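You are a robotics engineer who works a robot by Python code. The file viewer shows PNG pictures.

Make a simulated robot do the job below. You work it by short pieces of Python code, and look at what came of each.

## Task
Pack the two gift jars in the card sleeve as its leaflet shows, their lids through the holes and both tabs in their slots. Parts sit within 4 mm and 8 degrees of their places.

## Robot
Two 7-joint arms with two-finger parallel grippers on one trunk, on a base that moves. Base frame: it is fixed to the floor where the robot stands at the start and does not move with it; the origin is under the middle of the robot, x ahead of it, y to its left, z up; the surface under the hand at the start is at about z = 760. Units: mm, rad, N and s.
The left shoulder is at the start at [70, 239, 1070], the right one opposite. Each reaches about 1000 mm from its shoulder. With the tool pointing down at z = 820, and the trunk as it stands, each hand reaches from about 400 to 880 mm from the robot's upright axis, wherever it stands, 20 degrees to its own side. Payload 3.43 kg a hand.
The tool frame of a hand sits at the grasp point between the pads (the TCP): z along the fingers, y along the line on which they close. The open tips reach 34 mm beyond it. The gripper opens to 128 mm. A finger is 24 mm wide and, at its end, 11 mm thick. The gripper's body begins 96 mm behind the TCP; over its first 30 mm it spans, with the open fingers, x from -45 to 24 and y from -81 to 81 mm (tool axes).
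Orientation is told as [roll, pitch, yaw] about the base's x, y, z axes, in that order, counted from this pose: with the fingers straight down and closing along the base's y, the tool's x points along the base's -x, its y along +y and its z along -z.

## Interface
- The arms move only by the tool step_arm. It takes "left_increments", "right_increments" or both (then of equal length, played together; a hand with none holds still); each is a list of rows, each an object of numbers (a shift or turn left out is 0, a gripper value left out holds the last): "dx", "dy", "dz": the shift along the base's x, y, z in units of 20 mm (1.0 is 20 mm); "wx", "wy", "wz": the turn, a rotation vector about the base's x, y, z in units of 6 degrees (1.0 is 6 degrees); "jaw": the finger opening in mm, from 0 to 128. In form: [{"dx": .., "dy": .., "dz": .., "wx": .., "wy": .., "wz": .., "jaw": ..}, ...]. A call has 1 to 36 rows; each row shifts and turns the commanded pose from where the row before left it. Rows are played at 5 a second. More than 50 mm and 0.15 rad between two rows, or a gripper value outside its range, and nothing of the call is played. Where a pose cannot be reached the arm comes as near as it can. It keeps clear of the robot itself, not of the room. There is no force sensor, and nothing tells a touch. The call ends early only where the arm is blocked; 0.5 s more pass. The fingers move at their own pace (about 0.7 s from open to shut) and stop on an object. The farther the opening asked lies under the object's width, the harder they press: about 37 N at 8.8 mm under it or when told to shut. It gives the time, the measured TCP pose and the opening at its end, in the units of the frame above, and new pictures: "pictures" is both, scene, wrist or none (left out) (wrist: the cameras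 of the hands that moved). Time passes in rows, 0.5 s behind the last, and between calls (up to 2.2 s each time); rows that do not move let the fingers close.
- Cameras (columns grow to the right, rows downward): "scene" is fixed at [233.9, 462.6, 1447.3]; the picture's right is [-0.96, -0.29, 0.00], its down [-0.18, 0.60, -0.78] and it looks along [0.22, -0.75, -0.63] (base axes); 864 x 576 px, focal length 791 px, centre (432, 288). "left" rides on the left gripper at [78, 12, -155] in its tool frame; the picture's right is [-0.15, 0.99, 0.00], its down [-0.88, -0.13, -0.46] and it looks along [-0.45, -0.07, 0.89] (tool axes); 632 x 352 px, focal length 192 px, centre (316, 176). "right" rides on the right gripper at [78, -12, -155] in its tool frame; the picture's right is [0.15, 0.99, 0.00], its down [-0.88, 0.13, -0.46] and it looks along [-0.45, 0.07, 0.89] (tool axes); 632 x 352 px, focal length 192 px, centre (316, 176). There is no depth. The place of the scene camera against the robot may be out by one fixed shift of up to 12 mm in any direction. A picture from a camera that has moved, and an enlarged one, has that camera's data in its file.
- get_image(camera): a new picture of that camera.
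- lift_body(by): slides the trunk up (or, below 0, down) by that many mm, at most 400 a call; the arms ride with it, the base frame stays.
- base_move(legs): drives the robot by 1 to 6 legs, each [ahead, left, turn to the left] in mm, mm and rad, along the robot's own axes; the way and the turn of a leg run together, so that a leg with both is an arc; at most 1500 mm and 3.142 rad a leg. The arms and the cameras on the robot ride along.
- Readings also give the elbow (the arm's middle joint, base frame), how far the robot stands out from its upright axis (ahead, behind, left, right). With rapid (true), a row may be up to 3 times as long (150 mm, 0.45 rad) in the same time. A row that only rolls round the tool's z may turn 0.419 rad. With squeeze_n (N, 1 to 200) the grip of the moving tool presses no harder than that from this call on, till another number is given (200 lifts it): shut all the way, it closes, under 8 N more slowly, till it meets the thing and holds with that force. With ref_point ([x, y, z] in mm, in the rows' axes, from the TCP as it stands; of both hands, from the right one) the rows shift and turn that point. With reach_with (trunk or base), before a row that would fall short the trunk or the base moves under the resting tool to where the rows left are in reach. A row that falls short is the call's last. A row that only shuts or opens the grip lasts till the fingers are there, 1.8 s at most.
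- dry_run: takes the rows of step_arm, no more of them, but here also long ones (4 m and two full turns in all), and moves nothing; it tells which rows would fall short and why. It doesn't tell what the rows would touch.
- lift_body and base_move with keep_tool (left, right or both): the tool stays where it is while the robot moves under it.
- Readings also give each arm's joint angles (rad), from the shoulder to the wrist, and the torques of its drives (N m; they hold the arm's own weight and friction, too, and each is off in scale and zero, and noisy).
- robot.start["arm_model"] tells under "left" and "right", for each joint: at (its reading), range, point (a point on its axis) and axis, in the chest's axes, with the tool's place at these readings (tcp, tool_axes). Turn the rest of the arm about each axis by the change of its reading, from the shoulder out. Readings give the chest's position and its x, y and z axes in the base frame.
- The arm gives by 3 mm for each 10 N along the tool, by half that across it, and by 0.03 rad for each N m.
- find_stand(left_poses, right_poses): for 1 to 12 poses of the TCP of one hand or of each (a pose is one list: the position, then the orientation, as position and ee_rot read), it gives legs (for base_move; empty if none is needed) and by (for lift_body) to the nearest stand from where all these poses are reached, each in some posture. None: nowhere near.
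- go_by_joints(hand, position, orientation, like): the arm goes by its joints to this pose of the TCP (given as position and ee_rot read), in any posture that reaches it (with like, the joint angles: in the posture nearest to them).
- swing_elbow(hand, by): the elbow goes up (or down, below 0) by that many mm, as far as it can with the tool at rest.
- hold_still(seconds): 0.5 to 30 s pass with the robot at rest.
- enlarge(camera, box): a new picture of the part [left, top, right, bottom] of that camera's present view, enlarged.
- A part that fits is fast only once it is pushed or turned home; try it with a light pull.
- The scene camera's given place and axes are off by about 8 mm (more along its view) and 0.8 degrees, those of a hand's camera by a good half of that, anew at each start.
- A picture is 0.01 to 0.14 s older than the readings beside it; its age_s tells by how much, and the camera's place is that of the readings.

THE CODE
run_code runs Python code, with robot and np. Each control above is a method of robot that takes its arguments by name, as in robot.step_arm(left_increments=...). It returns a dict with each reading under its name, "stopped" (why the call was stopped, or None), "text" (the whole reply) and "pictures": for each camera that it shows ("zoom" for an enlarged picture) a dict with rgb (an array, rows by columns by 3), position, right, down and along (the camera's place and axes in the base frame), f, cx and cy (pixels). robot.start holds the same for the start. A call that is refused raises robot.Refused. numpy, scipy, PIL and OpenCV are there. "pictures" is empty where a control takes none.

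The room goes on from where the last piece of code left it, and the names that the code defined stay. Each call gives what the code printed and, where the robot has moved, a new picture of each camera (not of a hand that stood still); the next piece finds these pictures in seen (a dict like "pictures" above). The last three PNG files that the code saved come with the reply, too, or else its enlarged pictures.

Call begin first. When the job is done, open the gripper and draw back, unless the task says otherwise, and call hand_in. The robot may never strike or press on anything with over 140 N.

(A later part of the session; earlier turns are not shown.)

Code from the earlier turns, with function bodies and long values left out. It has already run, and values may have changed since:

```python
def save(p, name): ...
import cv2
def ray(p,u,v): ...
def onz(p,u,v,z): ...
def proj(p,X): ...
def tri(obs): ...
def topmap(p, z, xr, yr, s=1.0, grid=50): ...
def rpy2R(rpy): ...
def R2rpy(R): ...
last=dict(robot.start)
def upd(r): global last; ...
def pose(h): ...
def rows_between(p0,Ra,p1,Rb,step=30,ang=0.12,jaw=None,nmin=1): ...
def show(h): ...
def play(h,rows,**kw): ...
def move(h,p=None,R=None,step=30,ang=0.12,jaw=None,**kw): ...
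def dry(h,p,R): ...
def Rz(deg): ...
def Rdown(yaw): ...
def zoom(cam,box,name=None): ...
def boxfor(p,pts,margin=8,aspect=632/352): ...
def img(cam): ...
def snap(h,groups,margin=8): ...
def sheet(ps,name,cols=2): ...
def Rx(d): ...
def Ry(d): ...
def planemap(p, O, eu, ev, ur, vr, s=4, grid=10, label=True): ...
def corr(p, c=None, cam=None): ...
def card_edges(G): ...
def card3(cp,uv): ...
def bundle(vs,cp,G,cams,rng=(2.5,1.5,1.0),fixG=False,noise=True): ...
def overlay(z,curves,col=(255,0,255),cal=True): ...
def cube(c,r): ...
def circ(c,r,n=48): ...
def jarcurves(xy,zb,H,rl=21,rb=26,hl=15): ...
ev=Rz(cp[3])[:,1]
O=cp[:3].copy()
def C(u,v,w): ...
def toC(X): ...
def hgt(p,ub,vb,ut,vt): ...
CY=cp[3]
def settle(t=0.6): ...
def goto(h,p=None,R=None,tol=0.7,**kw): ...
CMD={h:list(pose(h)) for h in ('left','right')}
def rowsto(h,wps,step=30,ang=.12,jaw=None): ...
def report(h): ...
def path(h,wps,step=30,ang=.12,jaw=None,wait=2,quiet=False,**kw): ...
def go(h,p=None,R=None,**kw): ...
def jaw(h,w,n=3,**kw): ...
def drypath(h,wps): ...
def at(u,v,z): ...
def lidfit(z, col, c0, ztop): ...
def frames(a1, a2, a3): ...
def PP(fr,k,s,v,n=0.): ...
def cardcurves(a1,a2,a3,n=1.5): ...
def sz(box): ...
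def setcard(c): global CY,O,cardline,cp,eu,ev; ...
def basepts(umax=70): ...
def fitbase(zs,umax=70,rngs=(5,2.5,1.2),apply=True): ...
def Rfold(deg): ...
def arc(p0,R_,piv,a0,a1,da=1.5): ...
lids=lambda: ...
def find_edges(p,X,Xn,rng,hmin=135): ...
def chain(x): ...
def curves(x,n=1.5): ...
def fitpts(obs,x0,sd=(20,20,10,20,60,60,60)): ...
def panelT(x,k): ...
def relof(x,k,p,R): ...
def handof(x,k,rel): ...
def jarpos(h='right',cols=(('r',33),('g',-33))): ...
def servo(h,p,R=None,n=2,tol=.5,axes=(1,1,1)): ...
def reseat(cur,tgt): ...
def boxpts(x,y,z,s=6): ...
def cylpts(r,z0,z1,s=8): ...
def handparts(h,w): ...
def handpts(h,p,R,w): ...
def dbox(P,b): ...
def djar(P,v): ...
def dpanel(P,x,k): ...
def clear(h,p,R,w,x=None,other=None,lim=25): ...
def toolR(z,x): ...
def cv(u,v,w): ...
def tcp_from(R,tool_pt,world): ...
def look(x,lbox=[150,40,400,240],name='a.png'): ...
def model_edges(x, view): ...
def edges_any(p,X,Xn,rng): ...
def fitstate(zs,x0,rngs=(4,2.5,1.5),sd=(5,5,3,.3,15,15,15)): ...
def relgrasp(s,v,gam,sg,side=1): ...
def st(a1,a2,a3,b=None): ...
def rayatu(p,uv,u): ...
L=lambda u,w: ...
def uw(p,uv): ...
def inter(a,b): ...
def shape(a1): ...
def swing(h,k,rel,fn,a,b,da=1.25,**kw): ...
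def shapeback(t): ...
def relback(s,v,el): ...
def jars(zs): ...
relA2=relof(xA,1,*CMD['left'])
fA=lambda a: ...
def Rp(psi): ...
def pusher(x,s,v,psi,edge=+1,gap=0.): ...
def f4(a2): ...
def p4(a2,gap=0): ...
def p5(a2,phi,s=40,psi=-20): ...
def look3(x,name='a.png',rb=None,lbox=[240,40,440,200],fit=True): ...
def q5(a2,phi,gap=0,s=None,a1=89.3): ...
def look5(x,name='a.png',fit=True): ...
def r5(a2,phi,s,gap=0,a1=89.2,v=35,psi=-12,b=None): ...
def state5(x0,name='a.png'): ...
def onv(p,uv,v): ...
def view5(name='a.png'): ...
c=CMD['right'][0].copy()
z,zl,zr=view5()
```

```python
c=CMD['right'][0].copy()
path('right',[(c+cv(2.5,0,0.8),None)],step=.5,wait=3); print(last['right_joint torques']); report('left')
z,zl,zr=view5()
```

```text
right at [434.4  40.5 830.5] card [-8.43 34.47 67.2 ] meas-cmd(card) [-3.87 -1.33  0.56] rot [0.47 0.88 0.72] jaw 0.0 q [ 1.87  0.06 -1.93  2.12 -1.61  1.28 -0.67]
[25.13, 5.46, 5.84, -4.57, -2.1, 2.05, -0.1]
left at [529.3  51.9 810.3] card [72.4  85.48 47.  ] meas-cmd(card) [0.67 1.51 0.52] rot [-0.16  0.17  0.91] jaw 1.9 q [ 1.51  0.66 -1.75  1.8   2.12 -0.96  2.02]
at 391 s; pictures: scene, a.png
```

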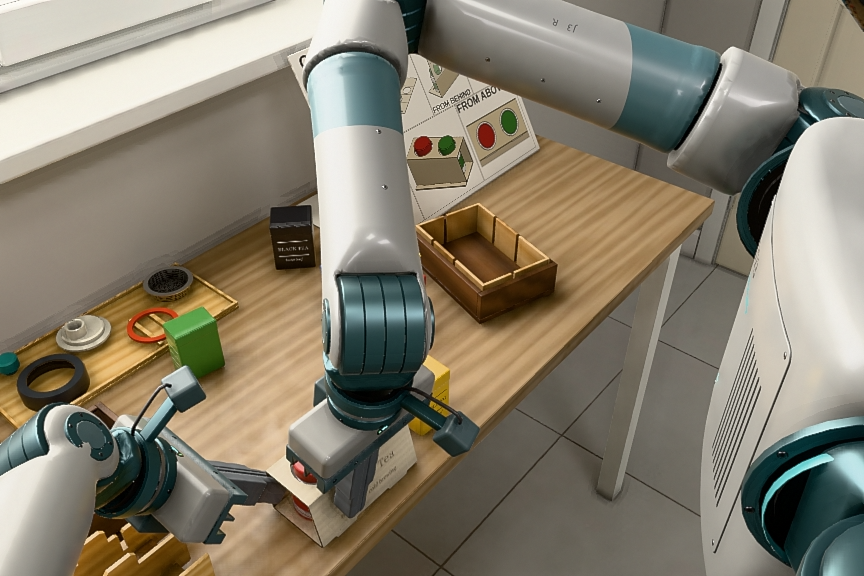

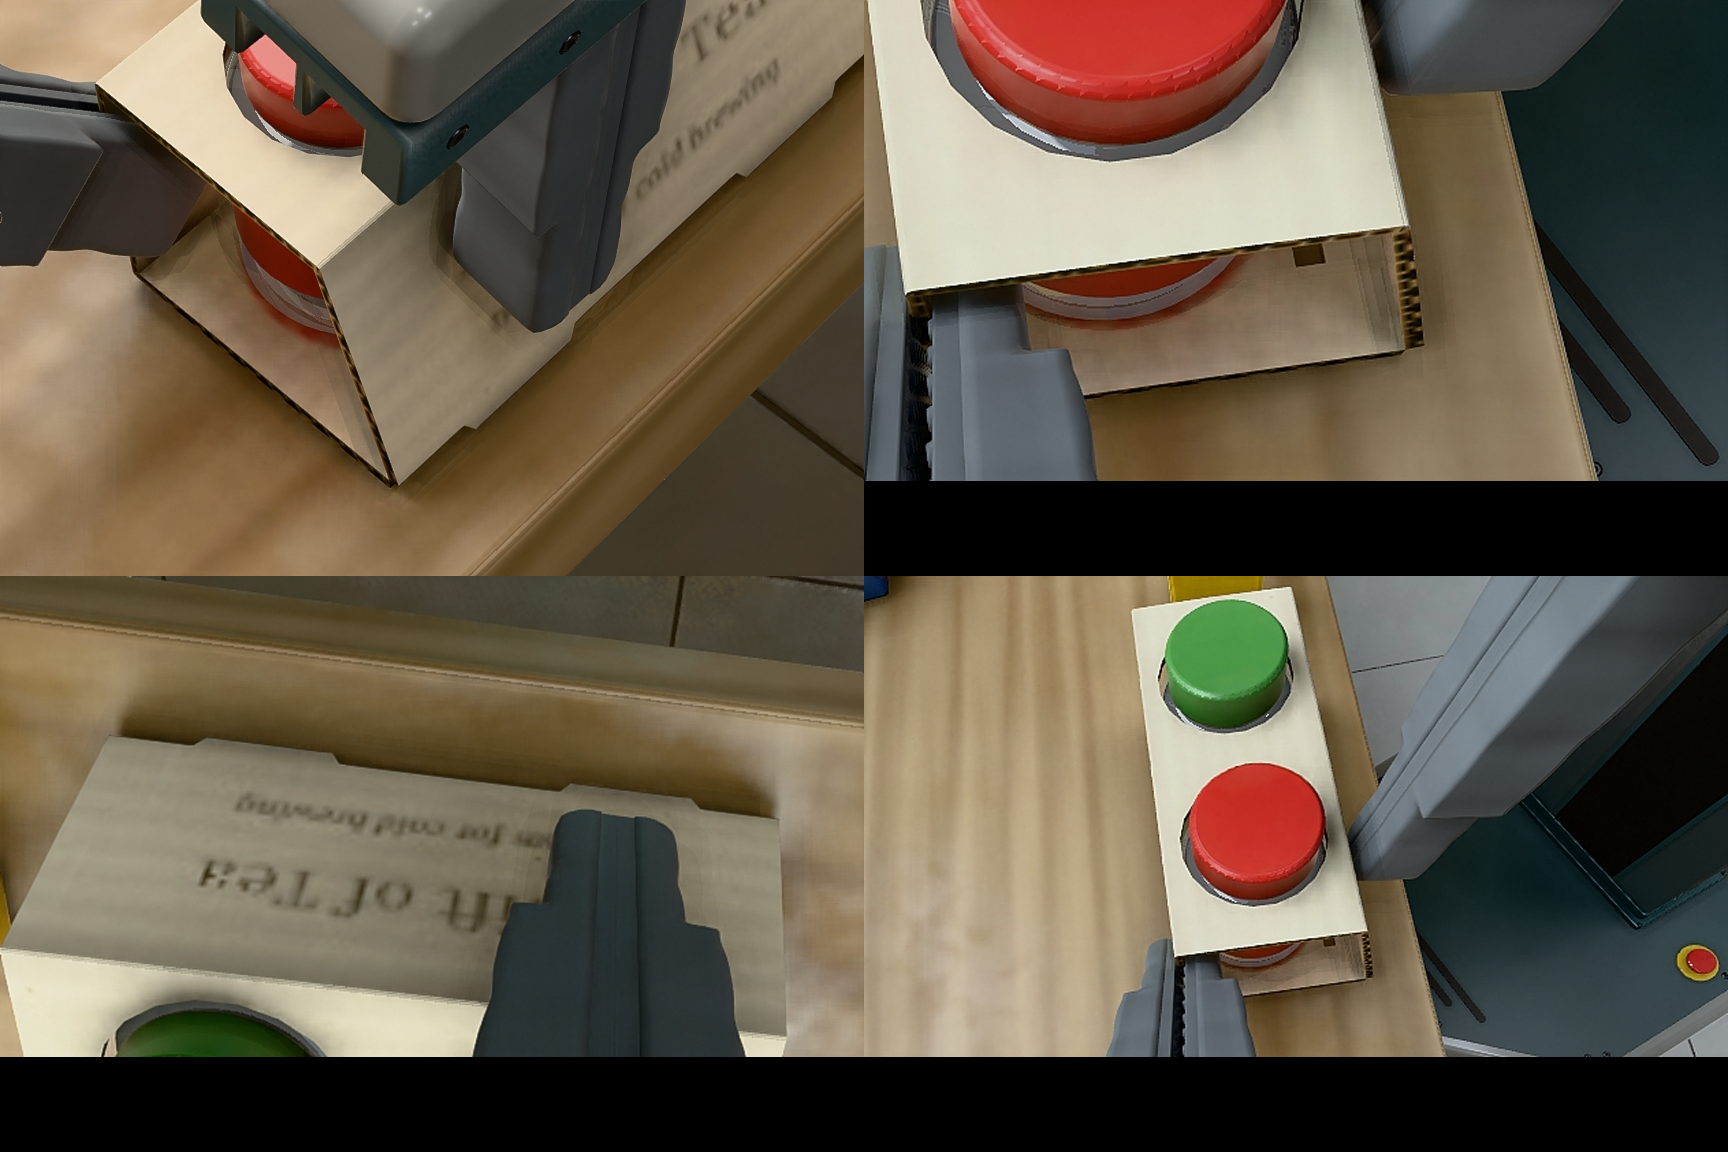

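```python
c=CMD['right'][0].copy()
path('right',[(c+cv(-4.5,0,0),None)],step=.7,wait=2); print(last['right_joint torques'])
z0,zl0,zr0=view5('b.png')
path('right',[(c+cv(-3.0,0,5),None)],step=.6,wait=3); print(last['right_joint torques']); report('left')
z,zl,zr=view5()
```

```text
right at [433.2  41.8 828.3] card [-10.07  35.13  65.  ] meas-cmd(card) [-1.02 -0.67 -1.64] rot [0.21 0.31 0.44] jaw 0.0 q [ 1.87  0.05 -1.93  2.13 -1.62  1.29 -0.66]
[23.9, 3.0, 7.96, -1.96, -1.03, 0.99, -0.14]
right at [435.4  39.7 834.9] card [-7.18 34.17 71.6 ] meas-cmd(card) [ 0.37 -1.62 -0.04] rot [0.16 0.33 0.54] jaw 0.0 q [ 1.88  0.06 -1.92  2.13 -1.61  1.29 -0.66]
[24.59, 3.32, 8.45, -2.87, -1.03, 1.02, -0.18]
left at [529.1  51.5 811.5] card [72.39 85.03 48.2 ] meas-cmd(card) [0.66 1.07 1.72] rot [-0.16  0.17  0.68] jaw 1.9 q [ 1.51  0.67 -1.75  1.8   2.12 -0.96  2.02]
at 395 s; pictures: scene, right, b.png, a.png
```

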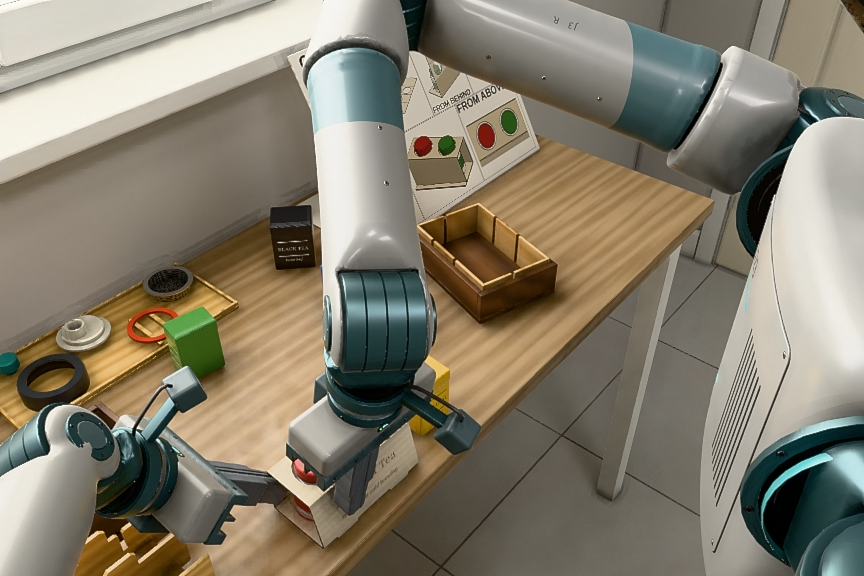

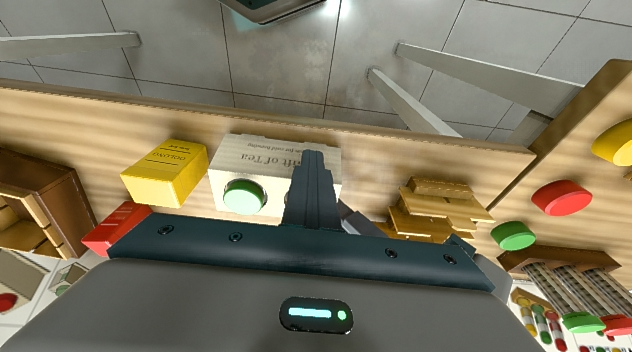

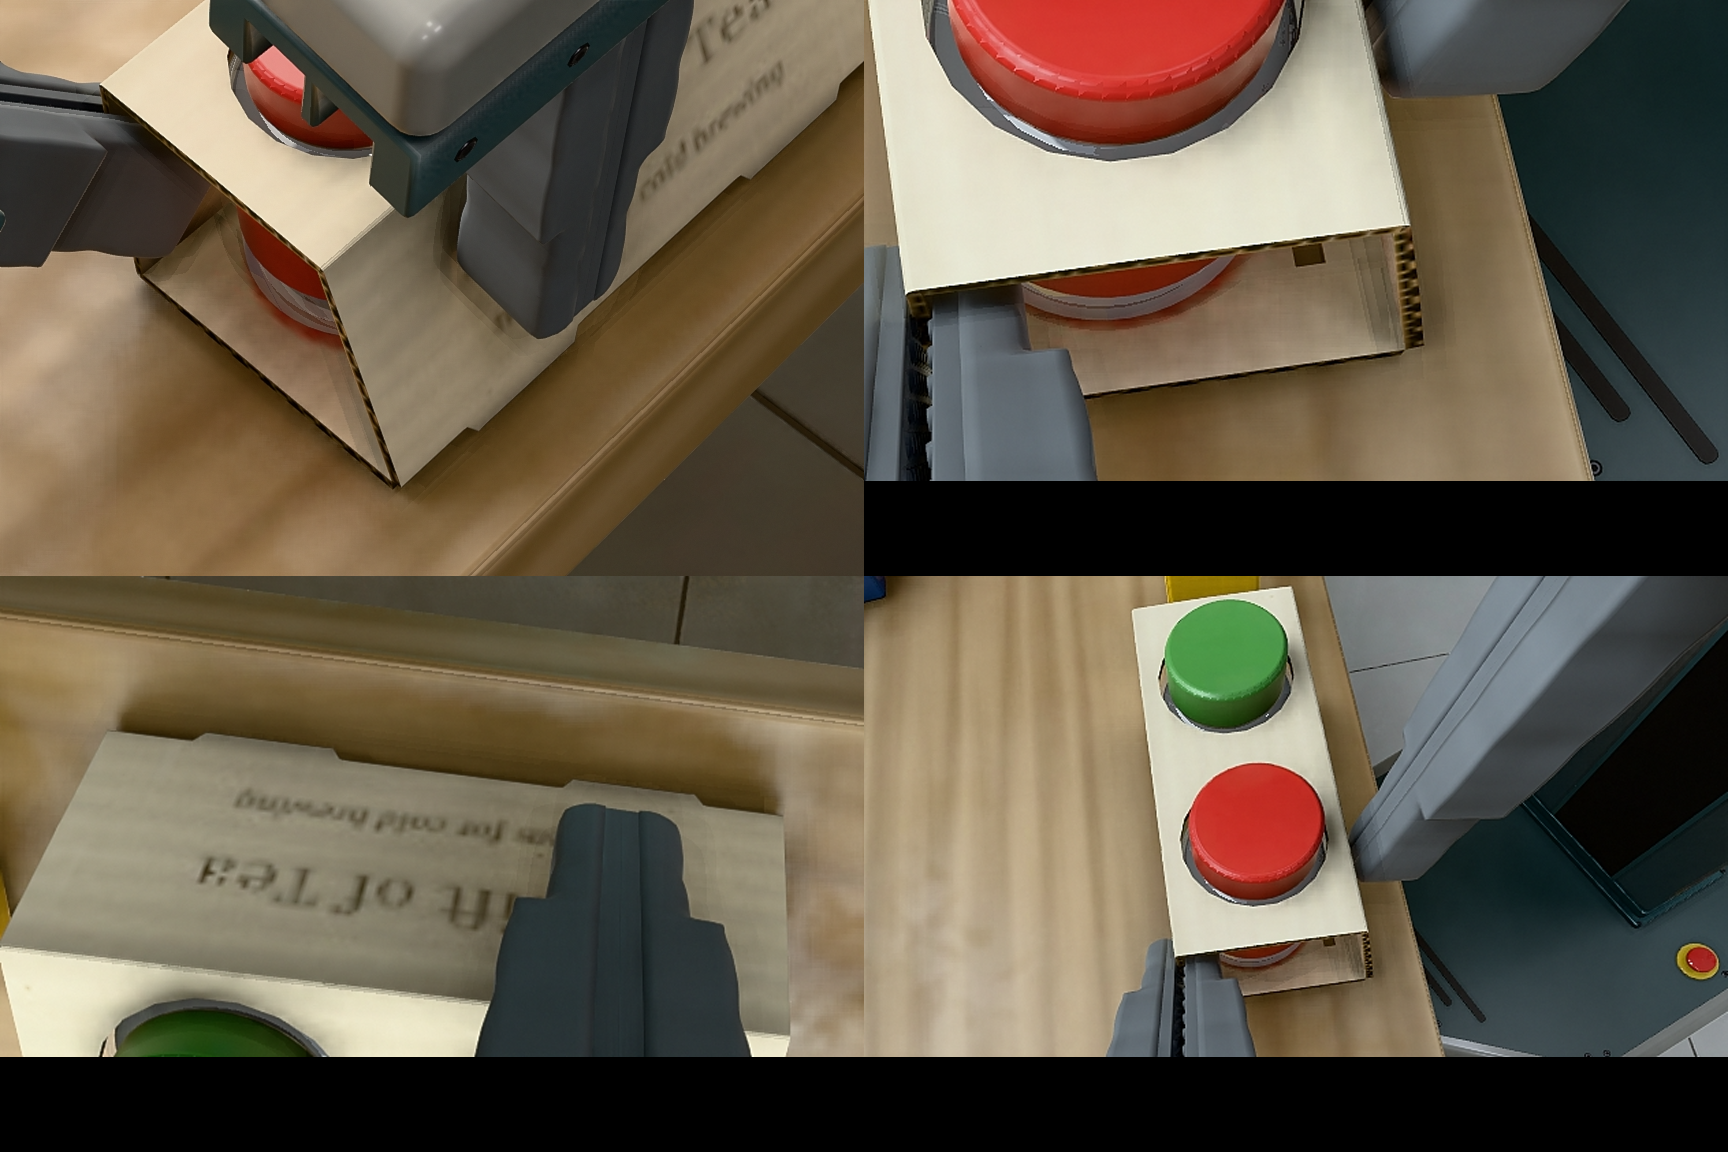

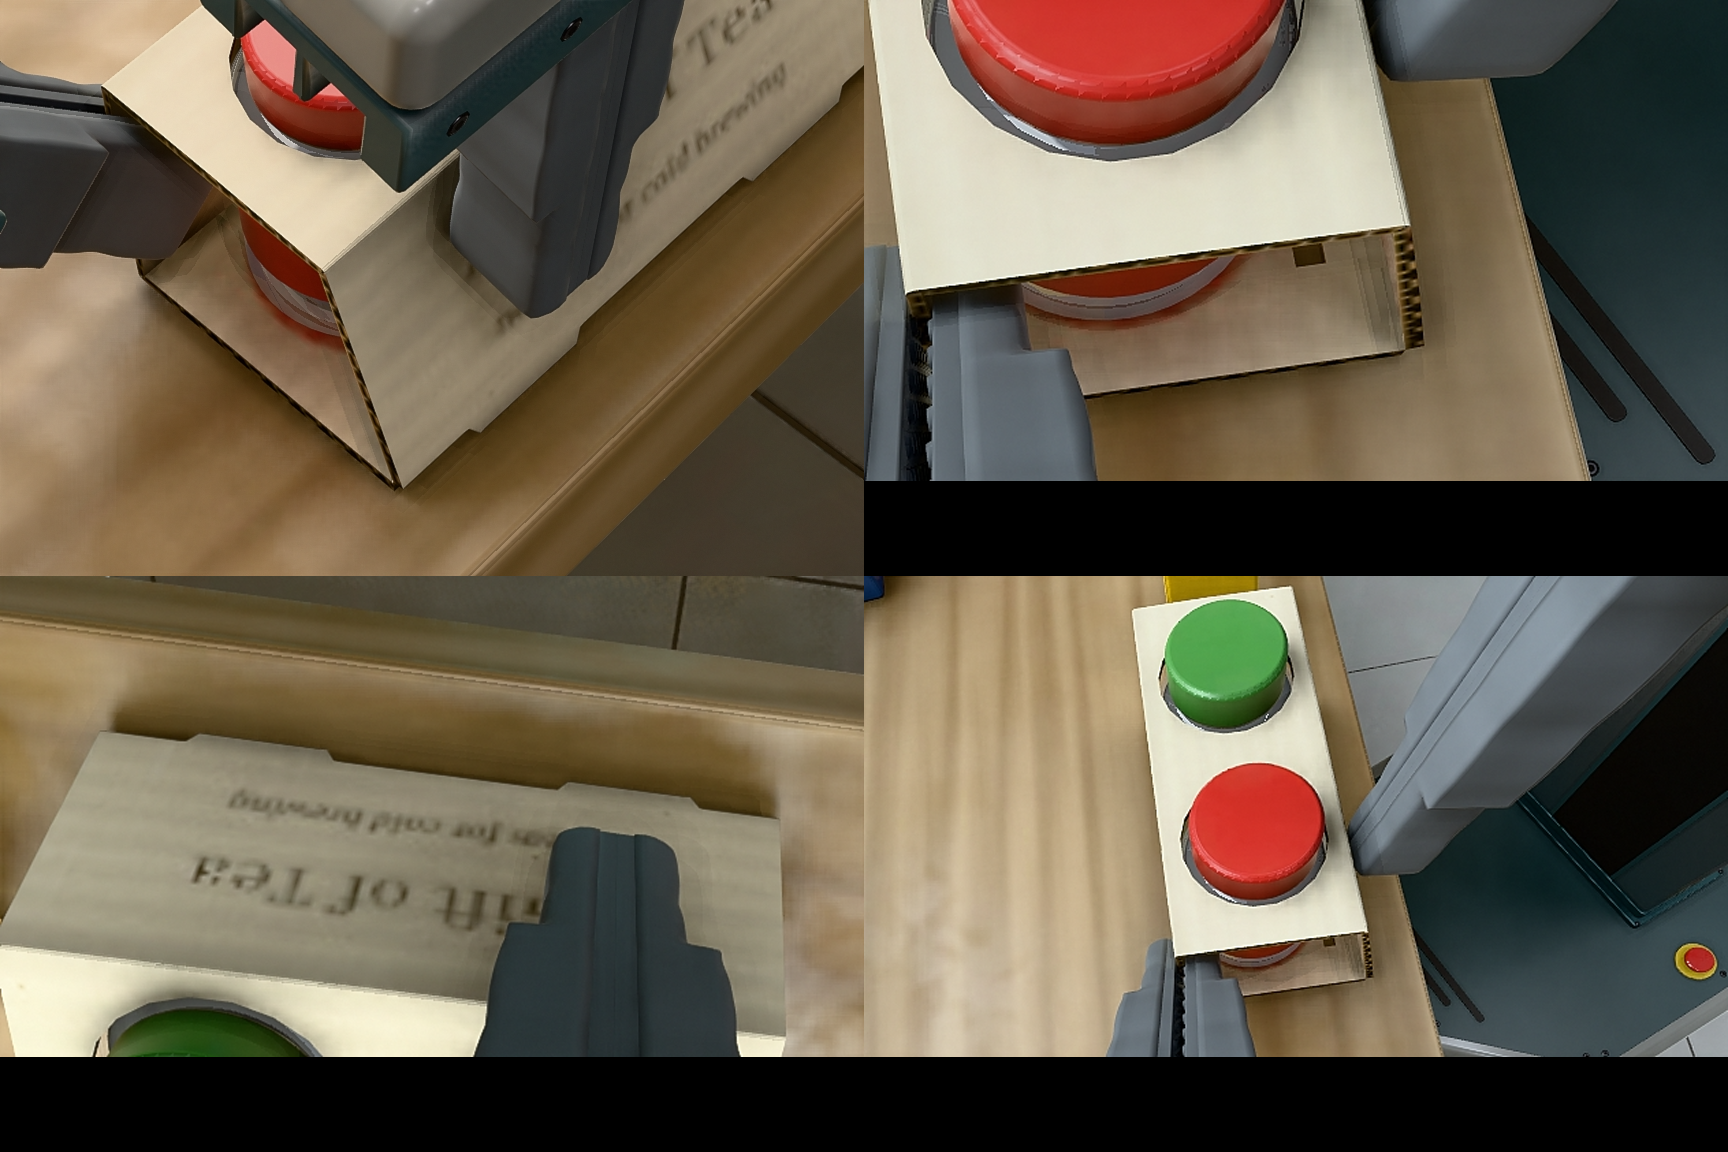

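```python
c=CMD['right'][0].copy()
path('right',[(c+cv(-3,0,0),None)],step=.7,wait=2); print(last['right_joint torques'])
z0,zl0,zr0=view5('b.png')
path('right',[(c+cv(-10,0,2),None),(c+cv(-30,0,14),None)],step=1.5,wait=3); print(last['right_joint torques']); report('left')
x,z,zl,zr=look5(st(88.8,176,240),fit=False)
```

```text
right at [432.1  43.9 833.5] card [-11.97  36.55  70.2 ] meas-cmd(card) [-1.41  0.75 -1.44] rot [-0.02  0.1   0.41] jaw 0.0 q [ 1.88  0.05 -1.92  2.13 -1.61  1.29 -0.66]
[24.16, 3.12, 9.28, -0.97, -0.58, 0.57, -0.1]
right at [409.9  52.8 848.3] card [-35.84  35.07  85.  ] meas-cmd(card) [ 1.72 -0.73 -0.64] rot [-0.09 -0.06  0.35] jaw 0.0 q [ 1.9   0.01 -1.88  2.16 -1.58  1.31 -0.59]
[22.03, 2.45, 10.13, -0.79, -0.05, 0.12, -0.16]
left at [528.1  50.8 809.9] card [71.79 83.97 46.6 ] meas-cmd(card) [0.05 0.01 0.12] rot [-0.09  0.33  0.01] jaw 1.8 q [ 1.51  0.66 -1.75  1.8   2.12 -0.97  2.01]
at 402 s; pictures: scene, right, b.png, a.png
```

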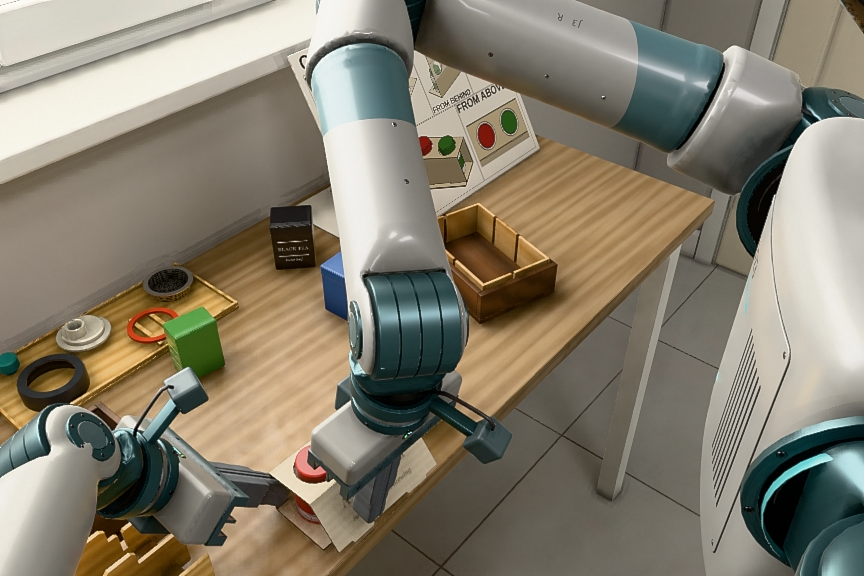

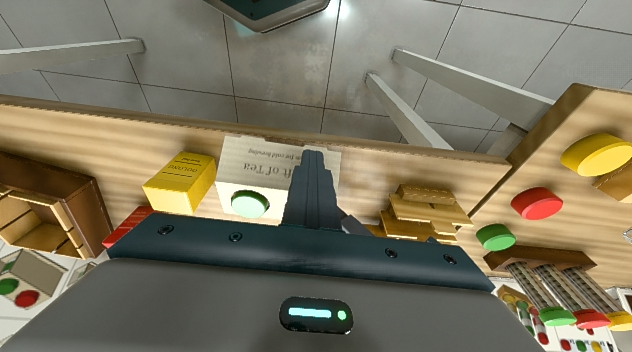

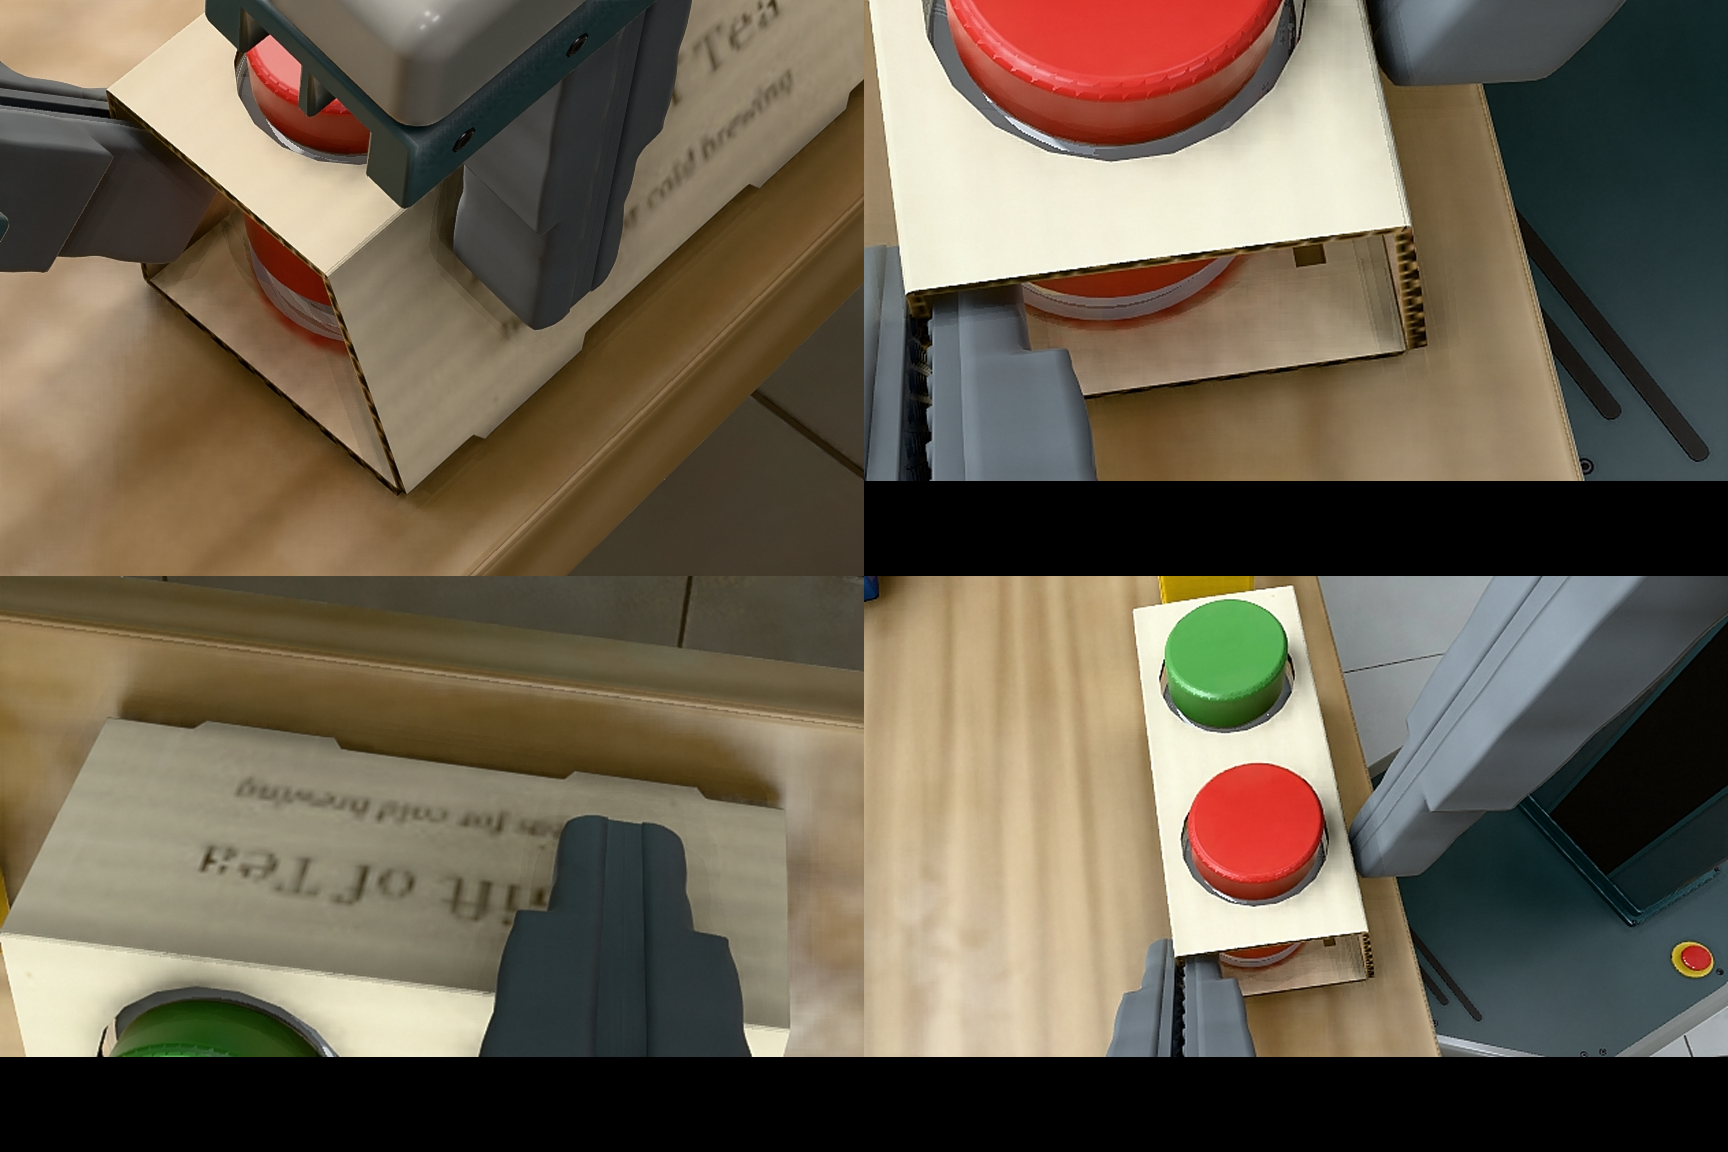

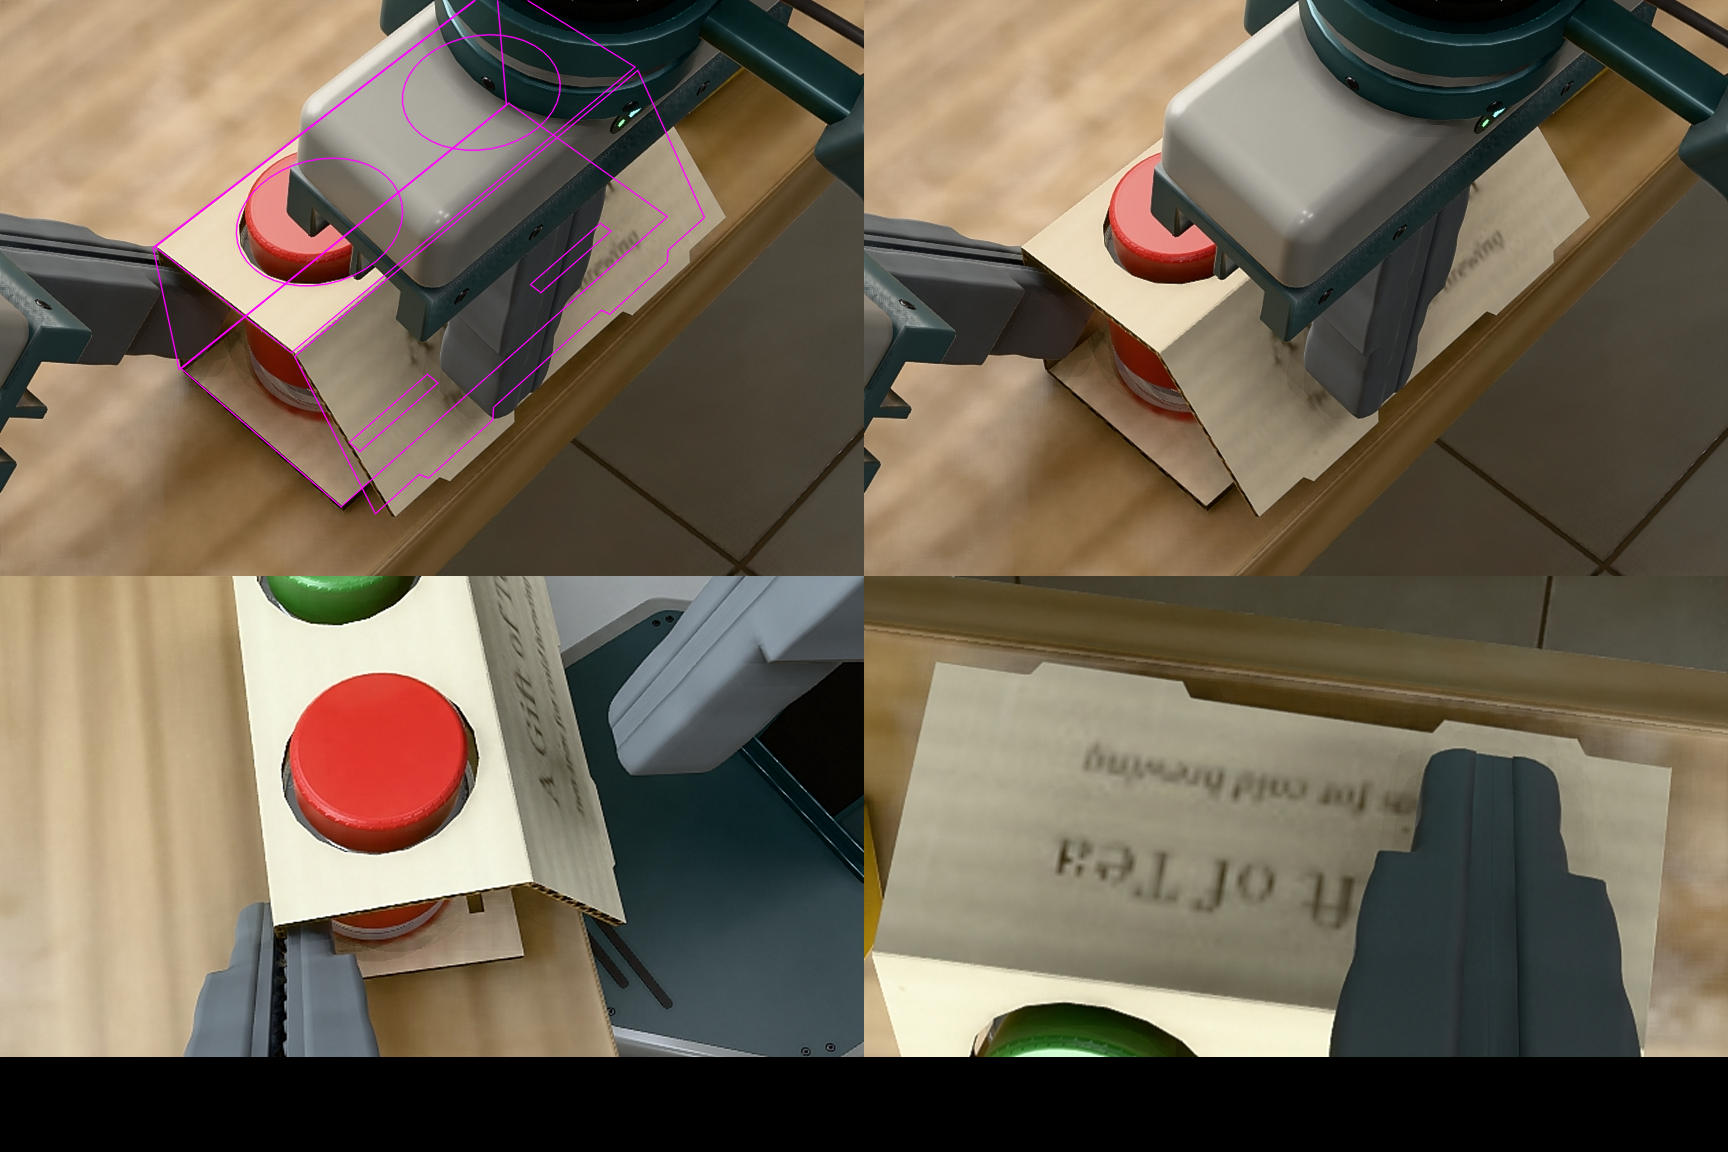

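```python
g=robot.get_image(camera='scene')
from PIL import Image
Image.fromarray(g['pictures']['scene']['rgb']).save('s.png')
z,zl,zr=view5('a.png')
```

```text
at 402 s; pictures: s.png, a.png
```

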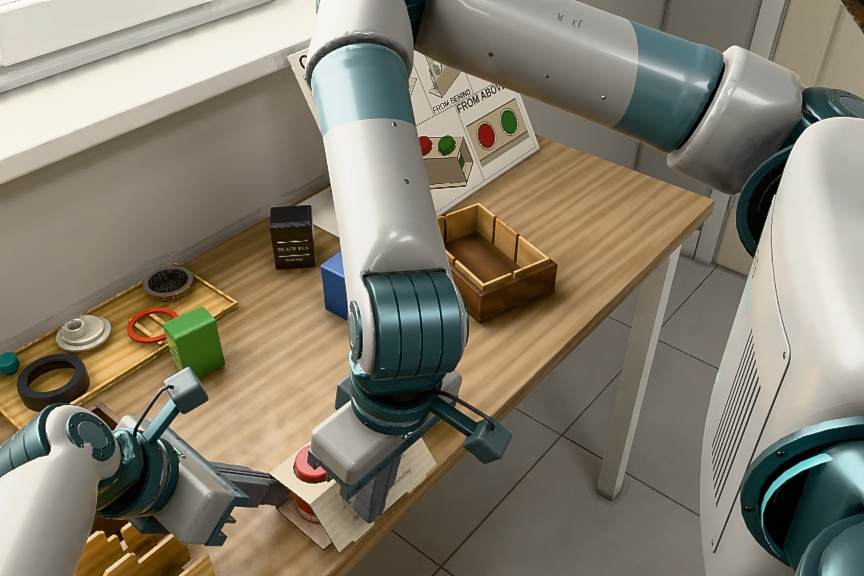

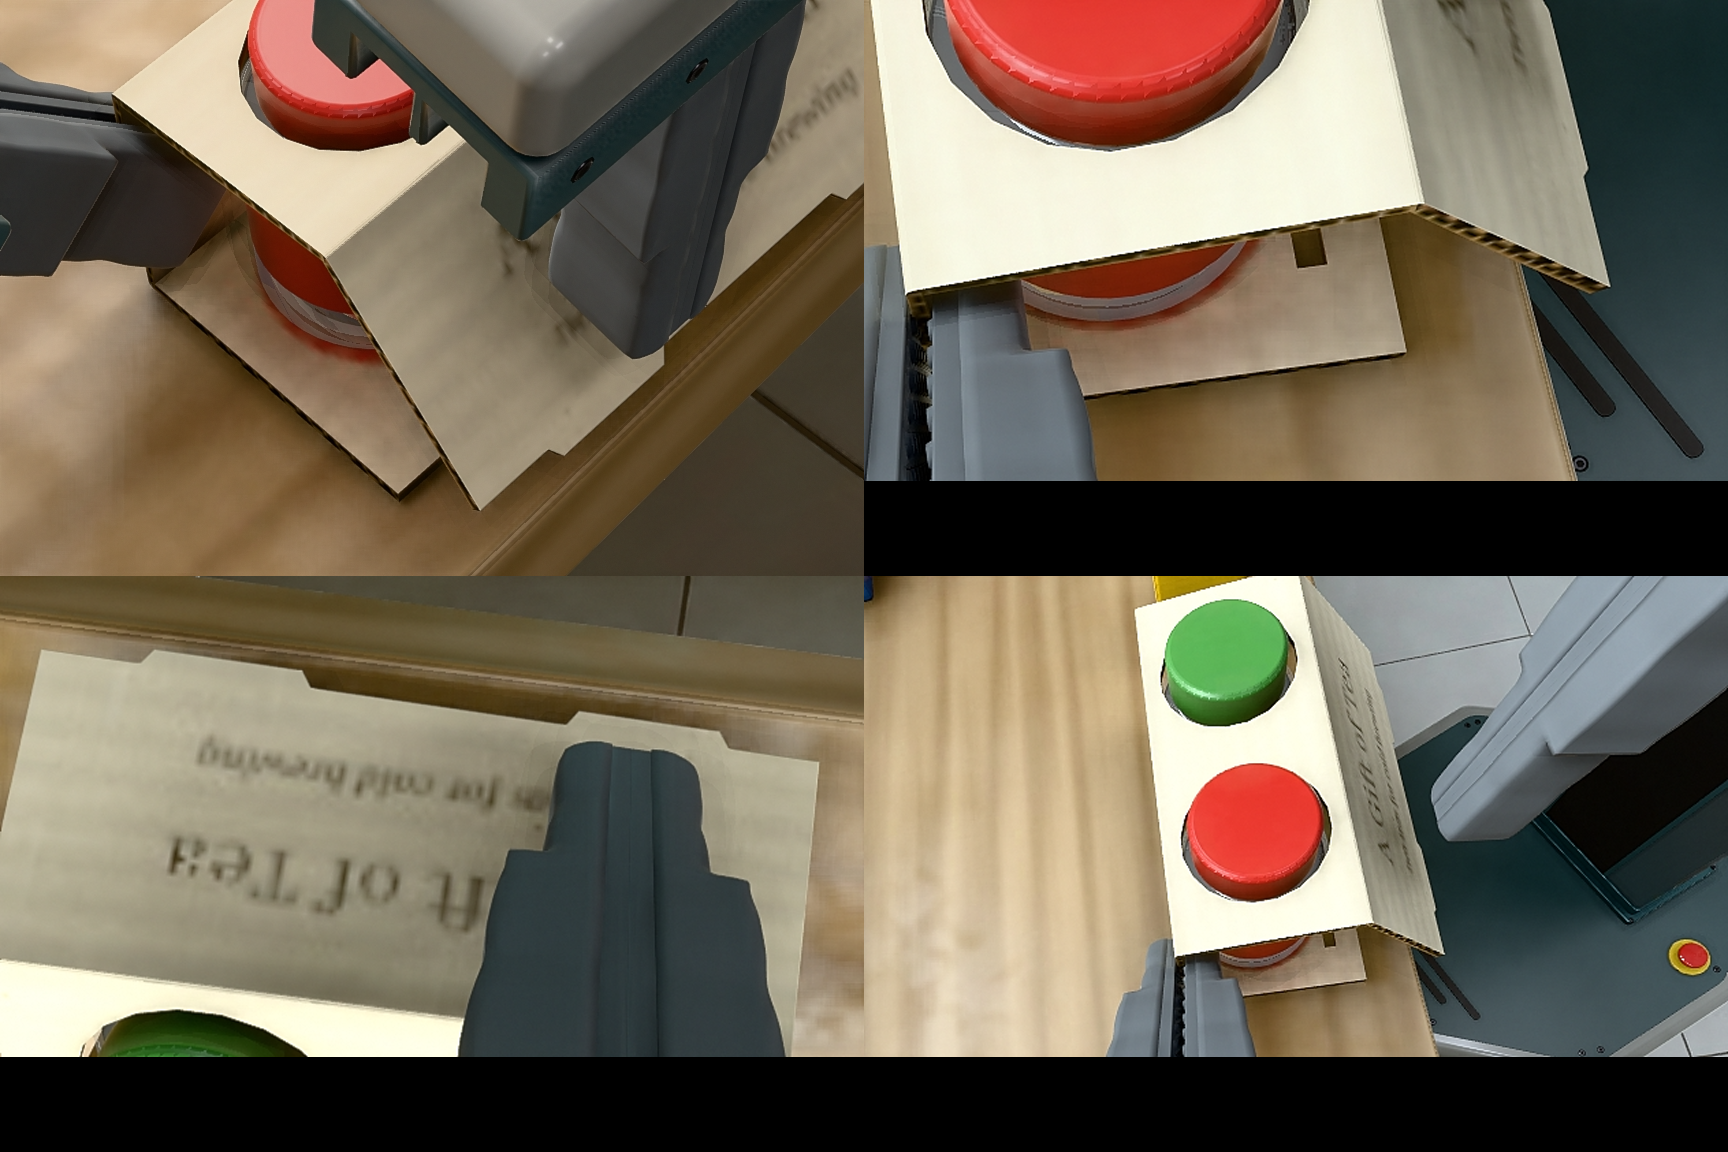

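```python
def relfront(s,v,el,sg=-1,n=0.):
    e=np.radians(el); zz=np.array([np.sin(e),np.cos(e),0]); R=toolR(zz,sg*np.array([np.cos(e),-np.sin(e),0])); return (np.array([s,v,n])-34*zz,R)
cur=[O[0],O[1],CY]; Ocur=O.copy(); evc=ev.copy()
for sh in (0,24,36,48):
    setcard([*(Ocur+sh*evc)[:2],cur[2]])
    xa=st(88.8,175,229); pl,Rl=handof(xa,1,relA2)
    print('shift',sh,'LEFT',clear('left',pl,Rl,2,None,lim=20))
    for el in (45,55,62):
        e=np.radians(el)
        # tip upper corner at (s,v)=(38,-55)
        c=np.array([38,-55])+12*np.array([np.cos(e),-np.sin(e)])
        rel=relfront(c[0],c[1],el)
        for xx,w in ((xa,12),(st(90,176,250),2),(st(90,180,270),6)):
            p,R=handof(xx,3,rel)
            print('   el',el,'phi',xx[6],clear('right',p,R,w,xx,other=('left',pl,Rl,2),lim=14))
setcard(cur)
```

```text
shift 0 LEFT fing/Rjar:2 fing/table:16
   el 45 phi 229.0 fing/yellow:-20 fing/p3:4 body/yellow:7 fing/table:11 fing/p0:13
   el 45 phi 250.0 fing/yellow:-13 fing/p3:-1 fing/p0:4 fing/table:7 fing/Gjar:12 fing/p2:13
   el 45 phi 270.0 fing/yellow:-15 fing/Gjar:1 fing/p3:1 fing/p0:2 fing/table:4 fing/p2:13
   el 55 phi 229.0 fing/yellow:-20 fing/p3:4 fing/p2:8 body/yellow:10 fing/table:14 fing/p0:14
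   el 55 phi 250.0 fing/yellow:-13 fing/p3:-1 fing/p2:7 fing/p0:8 fing/table:10 fing/Gjar:12
   el 55 phi 270.0 fing/yellow:-13 fing/Gjar:1 fing/p3:1 fing/p0:6 fing/p2:7 fing/table:7
   el 62 phi 229.0 fing/yellow:-14 fing/p2:4 fing/p3:4 fing/Gjar:12
   el 62 phi 250.0 fing/yellow:-9 fing/p3:-1 fing/p2:2 fing/p0:11 fing/Gjar:11 fing/table:13
   el 62 phi 270.0 fing/yellow:-7 fing/Gjar:1 fing/p3:1 fing/p2:2 fing/p0:8 fing/table:10
shift 24 LEFT fing/Rjar:2 fing/table:16 fing/rack:19
   el 45 phi 229.0 fing/yellow:-18 body/yellow:-6 fing/p3:4 fing/table:11 fing/p0:13
   el 45 phi 250.0 fing/yellow:-12 fing/p3:-1 body/yellow:2 fing/p0:4 fing/table:7 fing/Gjar:12 fing/p2:13
   el 45 phi 270.0 fing/yellow:-10 fing/Gjar:1 fing/p3:1 fing/p0:2 fing/table:4 body/yellow:9 fing/p2:13
   el 55 phi 229.0 fing/yellow:-7 body/yellow:-1 fing/p3:4 fing/p2:8 fing/table:14 fing/p0:14
   el 55 phi 250.0 fing/yellow:-1 fing/p3:-1 fing/p2:7 body/yellow:8 fing/p0:8 fing/table:10 fing/Gjar:12
   el 55 phi 270.0 fing/yellow:0 fing/Gjar:1 fing/p3:1 fing/p0:6 fing/p2:7 fing/table:7
   el 62 phi 229.0 fing/yellow:-0 fing/p2:4 fing/p3:4 body/yellow:6 fing/Gjar:12
   el 62 phi 250.0 fing/p3:-1 fing/p2:2 fing/yellow:8 fing/p0:11 fing/Gjar:11 fing/table:13
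   el 62 phi 270.0 fing/Gjar:1 fing/p3:1 fing/p2:2 fing/p0:8 fing/table:10 fing/yellow:10
shift 36 LEFT fing/Rjar:2 fing/rack:10 fing/table:16
   el 45 phi 229.0 fing/yellow:-13 body/yellow:-9 fing/p3:4 fing/table:11 fing/p0:13
   el 45 phi 250.0 fing/yellow:-7 body/yellow:-5 fing/p3:-1 fing/p0:4 fing/table:7 fing/Gjar:12 fing/p2:13
   el 45 phi 270.0 fing/yellow:-3 fing/Gjar:1 fing/p3:1 body/yellow:2 fing/p0:2 fing/table:4 fing/p2:13
   el 55 phi 229.0 body/yellow:-6 fing/yellow:-1 fing/p3:4 fing/p2:8 fing/table:14 fing/p0:14
   el 55 phi 250.0 fing/p3:-1 body/yellow:6 fing/p2:7 fing/yellow:7 fing/p0:8 fing/table:10 fing/Gjar:12
   el 55 phi 270.0 fing/Gjar:1 fing/p3:1 fing/p0:6 fing/p2:7 fing/table:7 fing/yellow:10
   el 62 phi 229.0 fing/p2:4 fing/p3:4 body/yellow:6 fing/yellow:9 fing/Gjar:12
   el 62 phi 250.0 fing/p3:-1 fing/p2:2 fing/p0:11 fing/Gjar:11 fing/table:13
   el 62 phi 270.0 fing/Gjar:1 fing/p3:1 fing/p2:2 fing/p0:8 fing/table:10
shift 48 LEFT fing/rack:1 fing/Rjar:2 fing/table:16
   el 45 phi 229.0 body/yellow:-15 fing/yellow:-8 fing/p3:4 fing/table:11 fing/p0:13
   el 45 phi 250.0 body/yellow:-9 fing/p3:-1 fing/yellow:0 fing/p0:4 fing/table:7 fing/Gjar:12 fing/p2:13
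   el 45 phi 270.0 body/yellow:-3 fing/Gjar:1 fing/p3:1 fing/yellow:2 fing/p0:2 fing/table:4 fing/p2:13
   el 55 phi 229.0 body/yellow:-6 fing/p3:4 fing/yellow:6 fing/p2:8 fing/table:14 fing/p0:14
   el 55 phi 250.0 fing/p3:-1 body/yellow:6 fing/p2:7 fing/p0:8 fing/table:10 fing/Gjar:12
   el 55 phi 270.0 fing/Gjar:1 fing/p3:1 fing/p0:6 fing/p2:7 fing/table:7
   el 62 phi 229.0 fing/p2:4 fing/p3:4 body/yellow:6 fing/Gjar:12
   el 62 phi 250.0 fing/p3:-1 fing/p2:2 fing/p0:11 fing/Gjar:11 fing/table:13
   el 62 phi 270.0 fing/Gjar:1 fing/p3:1 fing/p2:2 fing/p0:8 fing/table:10
at 402 s; pictures: none, as the robot has not moved
```

```python
for sh,du in ((34,0),(34,8),(34,15),(38,8)):
    setcard([*(Ocur+sh*evc+du*Rz(cur[2])[:,0])[:2],cur[2]])
    xa=st(88.8,175,229); pl,Rl=handof(xa,1,relA2)
    print('shift',sh,du,'LEFT',clear('left',pl,Rl,2,None,lim=20))
    for el,cs,cvv in ((62,38,-55),(62,41,-56),(65,42,-56)):
        e=np.radians(el)
        c=np.array([cs,cvv])+12*np.array([np.cos(e),-np.sin(e)])
        rel=relfront(c[0],c[1],el)
        for xx,w in ((xa,14),(st(90,180,270),6)):
            p,R=handof(xx,3,rel)
            print('   el',el,cs,'phi',xx[6],clear('right',p,R,w,xx,other=('left',pl,Rl,2),lim=16))
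setcard([*(Ocur+34*evc)[:2],cur[2]])
e=np.radians(63); c=np.array([41,-56])+12*np.array([np.cos(e),-np.sin(e)]); relF=relfront(c[0],c[1],63)
pg,Rg=handof(st(88.8,175,229),3,relF); pe,Re=handof(st(90,180,270),3,relF)
print(pg,R2rpy(Rg),pe,R2rpy(Re))
setcard(cur)
drypath('right',[(CMD['right'][0]+[0,0,90],None),(pg+[0,-40,110],Rg),(pg-20*Rg[:,2]-20*ev,Rg),(pg,Rg),(pe,Re)])
print(last['right_joint angles'])
```

```text
shift 34 0 LEFT fing/Rjar:2 fing/rack:11 fing/table:16
   el 62 38 phi 229.0 fing/p2:4 fing/p3:5 body/yellow:6 fing/yellow:7 fing/Gjar:12 fing/p0:14 fing/table:15
   el 62 38 phi 270.0 fing/Gjar:1 fing/p3:1 fing/p2:2 fing/p0:8 fing/table:10
   el 62 41 phi 229.0 body/yellow:3 fing/yellow:5 fing/p3:5 fing/p2:6 fing/table:13 fing/p0:13 fing/Gjar:13
   el 62 41 phi 270.0 fing/p3:1 fing/Gjar:2 fing/p2:5 fing/p0:6 fing/table:7
   el 65 42 phi 229.0 fing/p2:5 fing/p3:5 body/yellow:8 fing/yellow:10 fing/Gjar:12 fing/table:13 fing/p0:13
   el 65 42 phi 270.0 fing/p3:1 fing/Gjar:2 fing/p2:3 fing/p0:6 fing/table:7
shift 34 8 LEFT fing/Rjar:2 fing/rack:11 fing/table:16 fing/racklong:17
   el 62 38 phi 229.0 fing/p2:4 fing/p3:5 fing/yellow:8 body/yellow:11 fing/Gjar:12 fing/p0:14 fing/table:15
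   el 62 38 phi 270.0 fing/Gjar:1 fing/p3:1 fing/p2:2 fing/p0:8 fing/table:10
   el 62 41 phi 229.0 fing/p3:5 fing/p2:6 fing/yellow:6 body/yellow:8 fing/table:13 fing/p0:13 fing/Gjar:13
   el 62 41 phi 270.0 fing/p3:1 fing/Gjar:2 fing/p2:5 fing/p0:6 fing/table:7
   el 65 42 phi 229.0 fing/p2:5 fing/p3:5 fing/yellow:11 fing/Gjar:12 fing/table:13 body/yellow:13 fing/p0:13
   el 65 42 phi 270.0 fing/p3:1 fing/Gjar:2 fing/p2:3 fing/p0:6 fing/table:7
shift 34 15 LEFT fing/Rjar:2 fing/racklong:10 fing/rack:12 fing/table:16
   el 62 38 phi 229.0 fing/p2:4 fing/p3:5 fing/yellow:10 fing/Gjar:12 fing/p0:14 fing/table:15 body/yellow:16
   el 62 38 phi 270.0 fing/Gjar:1 fing/p3:1 fing/p2:2 fing/p0:8 fing/table:10
   el 62 41 phi 229.0 fing/p3:5 fing/p2:6 fing/yellow:8 fing/table:13 body/yellow:13 fing/p0:13 fing/Gjar:13
   el 62 41 phi 270.0 fing/p3:1 fing/Gjar:2 fing/p2:5 fing/p0:6 fing/table:7
   el 65 42 phi 229.0 fing/p2:5 fing/p3:5 fing/Gjar:12 fing/table:13 fing/yellow:13 fing/p0:13
   el 65 42 phi 270.0 fing/p3:1 fing/Gjar:2 fing/p2:3 fing/p0:6 fing/table:7
shift 38 8 LEFT fing/Rjar:2 fing/rack:9 fing/table:16 fing/racklong:17
   el 62 38 phi 229.0 fing/p2:4 fing/p3:5 body/yellow:11 fing/Gjar:12 fing/yellow:12 fing/p0:14 fing/table:15
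   el 62 38 phi 270.0 fing/Gjar:1 fing/p3:1 fing/p2:2 fing/p0:8 fing/table:10
   el 62 41 phi 229.0 fing/p3:5 fing/p2:6 body/yellow:8 fing/yellow:9 fing/table:13 fing/p0:13 fing/Gjar:13
   el 62 41 phi 270.0 fing/p3:1 fing/Gjar:2 fing/p2:5 fing/p0:6 fing/table:7
   el 65 42 phi 229.0 fing/p2:5 fing/p3:5 fing/Gjar:12 fing/table:13 body/yellow:13 fing/p0:13 fing/yellow:15
   el 65 42 phi 270.0 fing/p3:1 fing/Gjar:2 fing/p2:3 fing/p0:6 fing/table:7
[409.24 -38.1  811.78] [-0.77  0.35 -2.34] [417.54 -42.02 802.65] [ 0.    0.47 -2.01]
6 every row is in reach
[1.902, 0.014, -1.88, 2.159, -1.578, 1.312, -0.593]
at 402 s; pictures: scene
```

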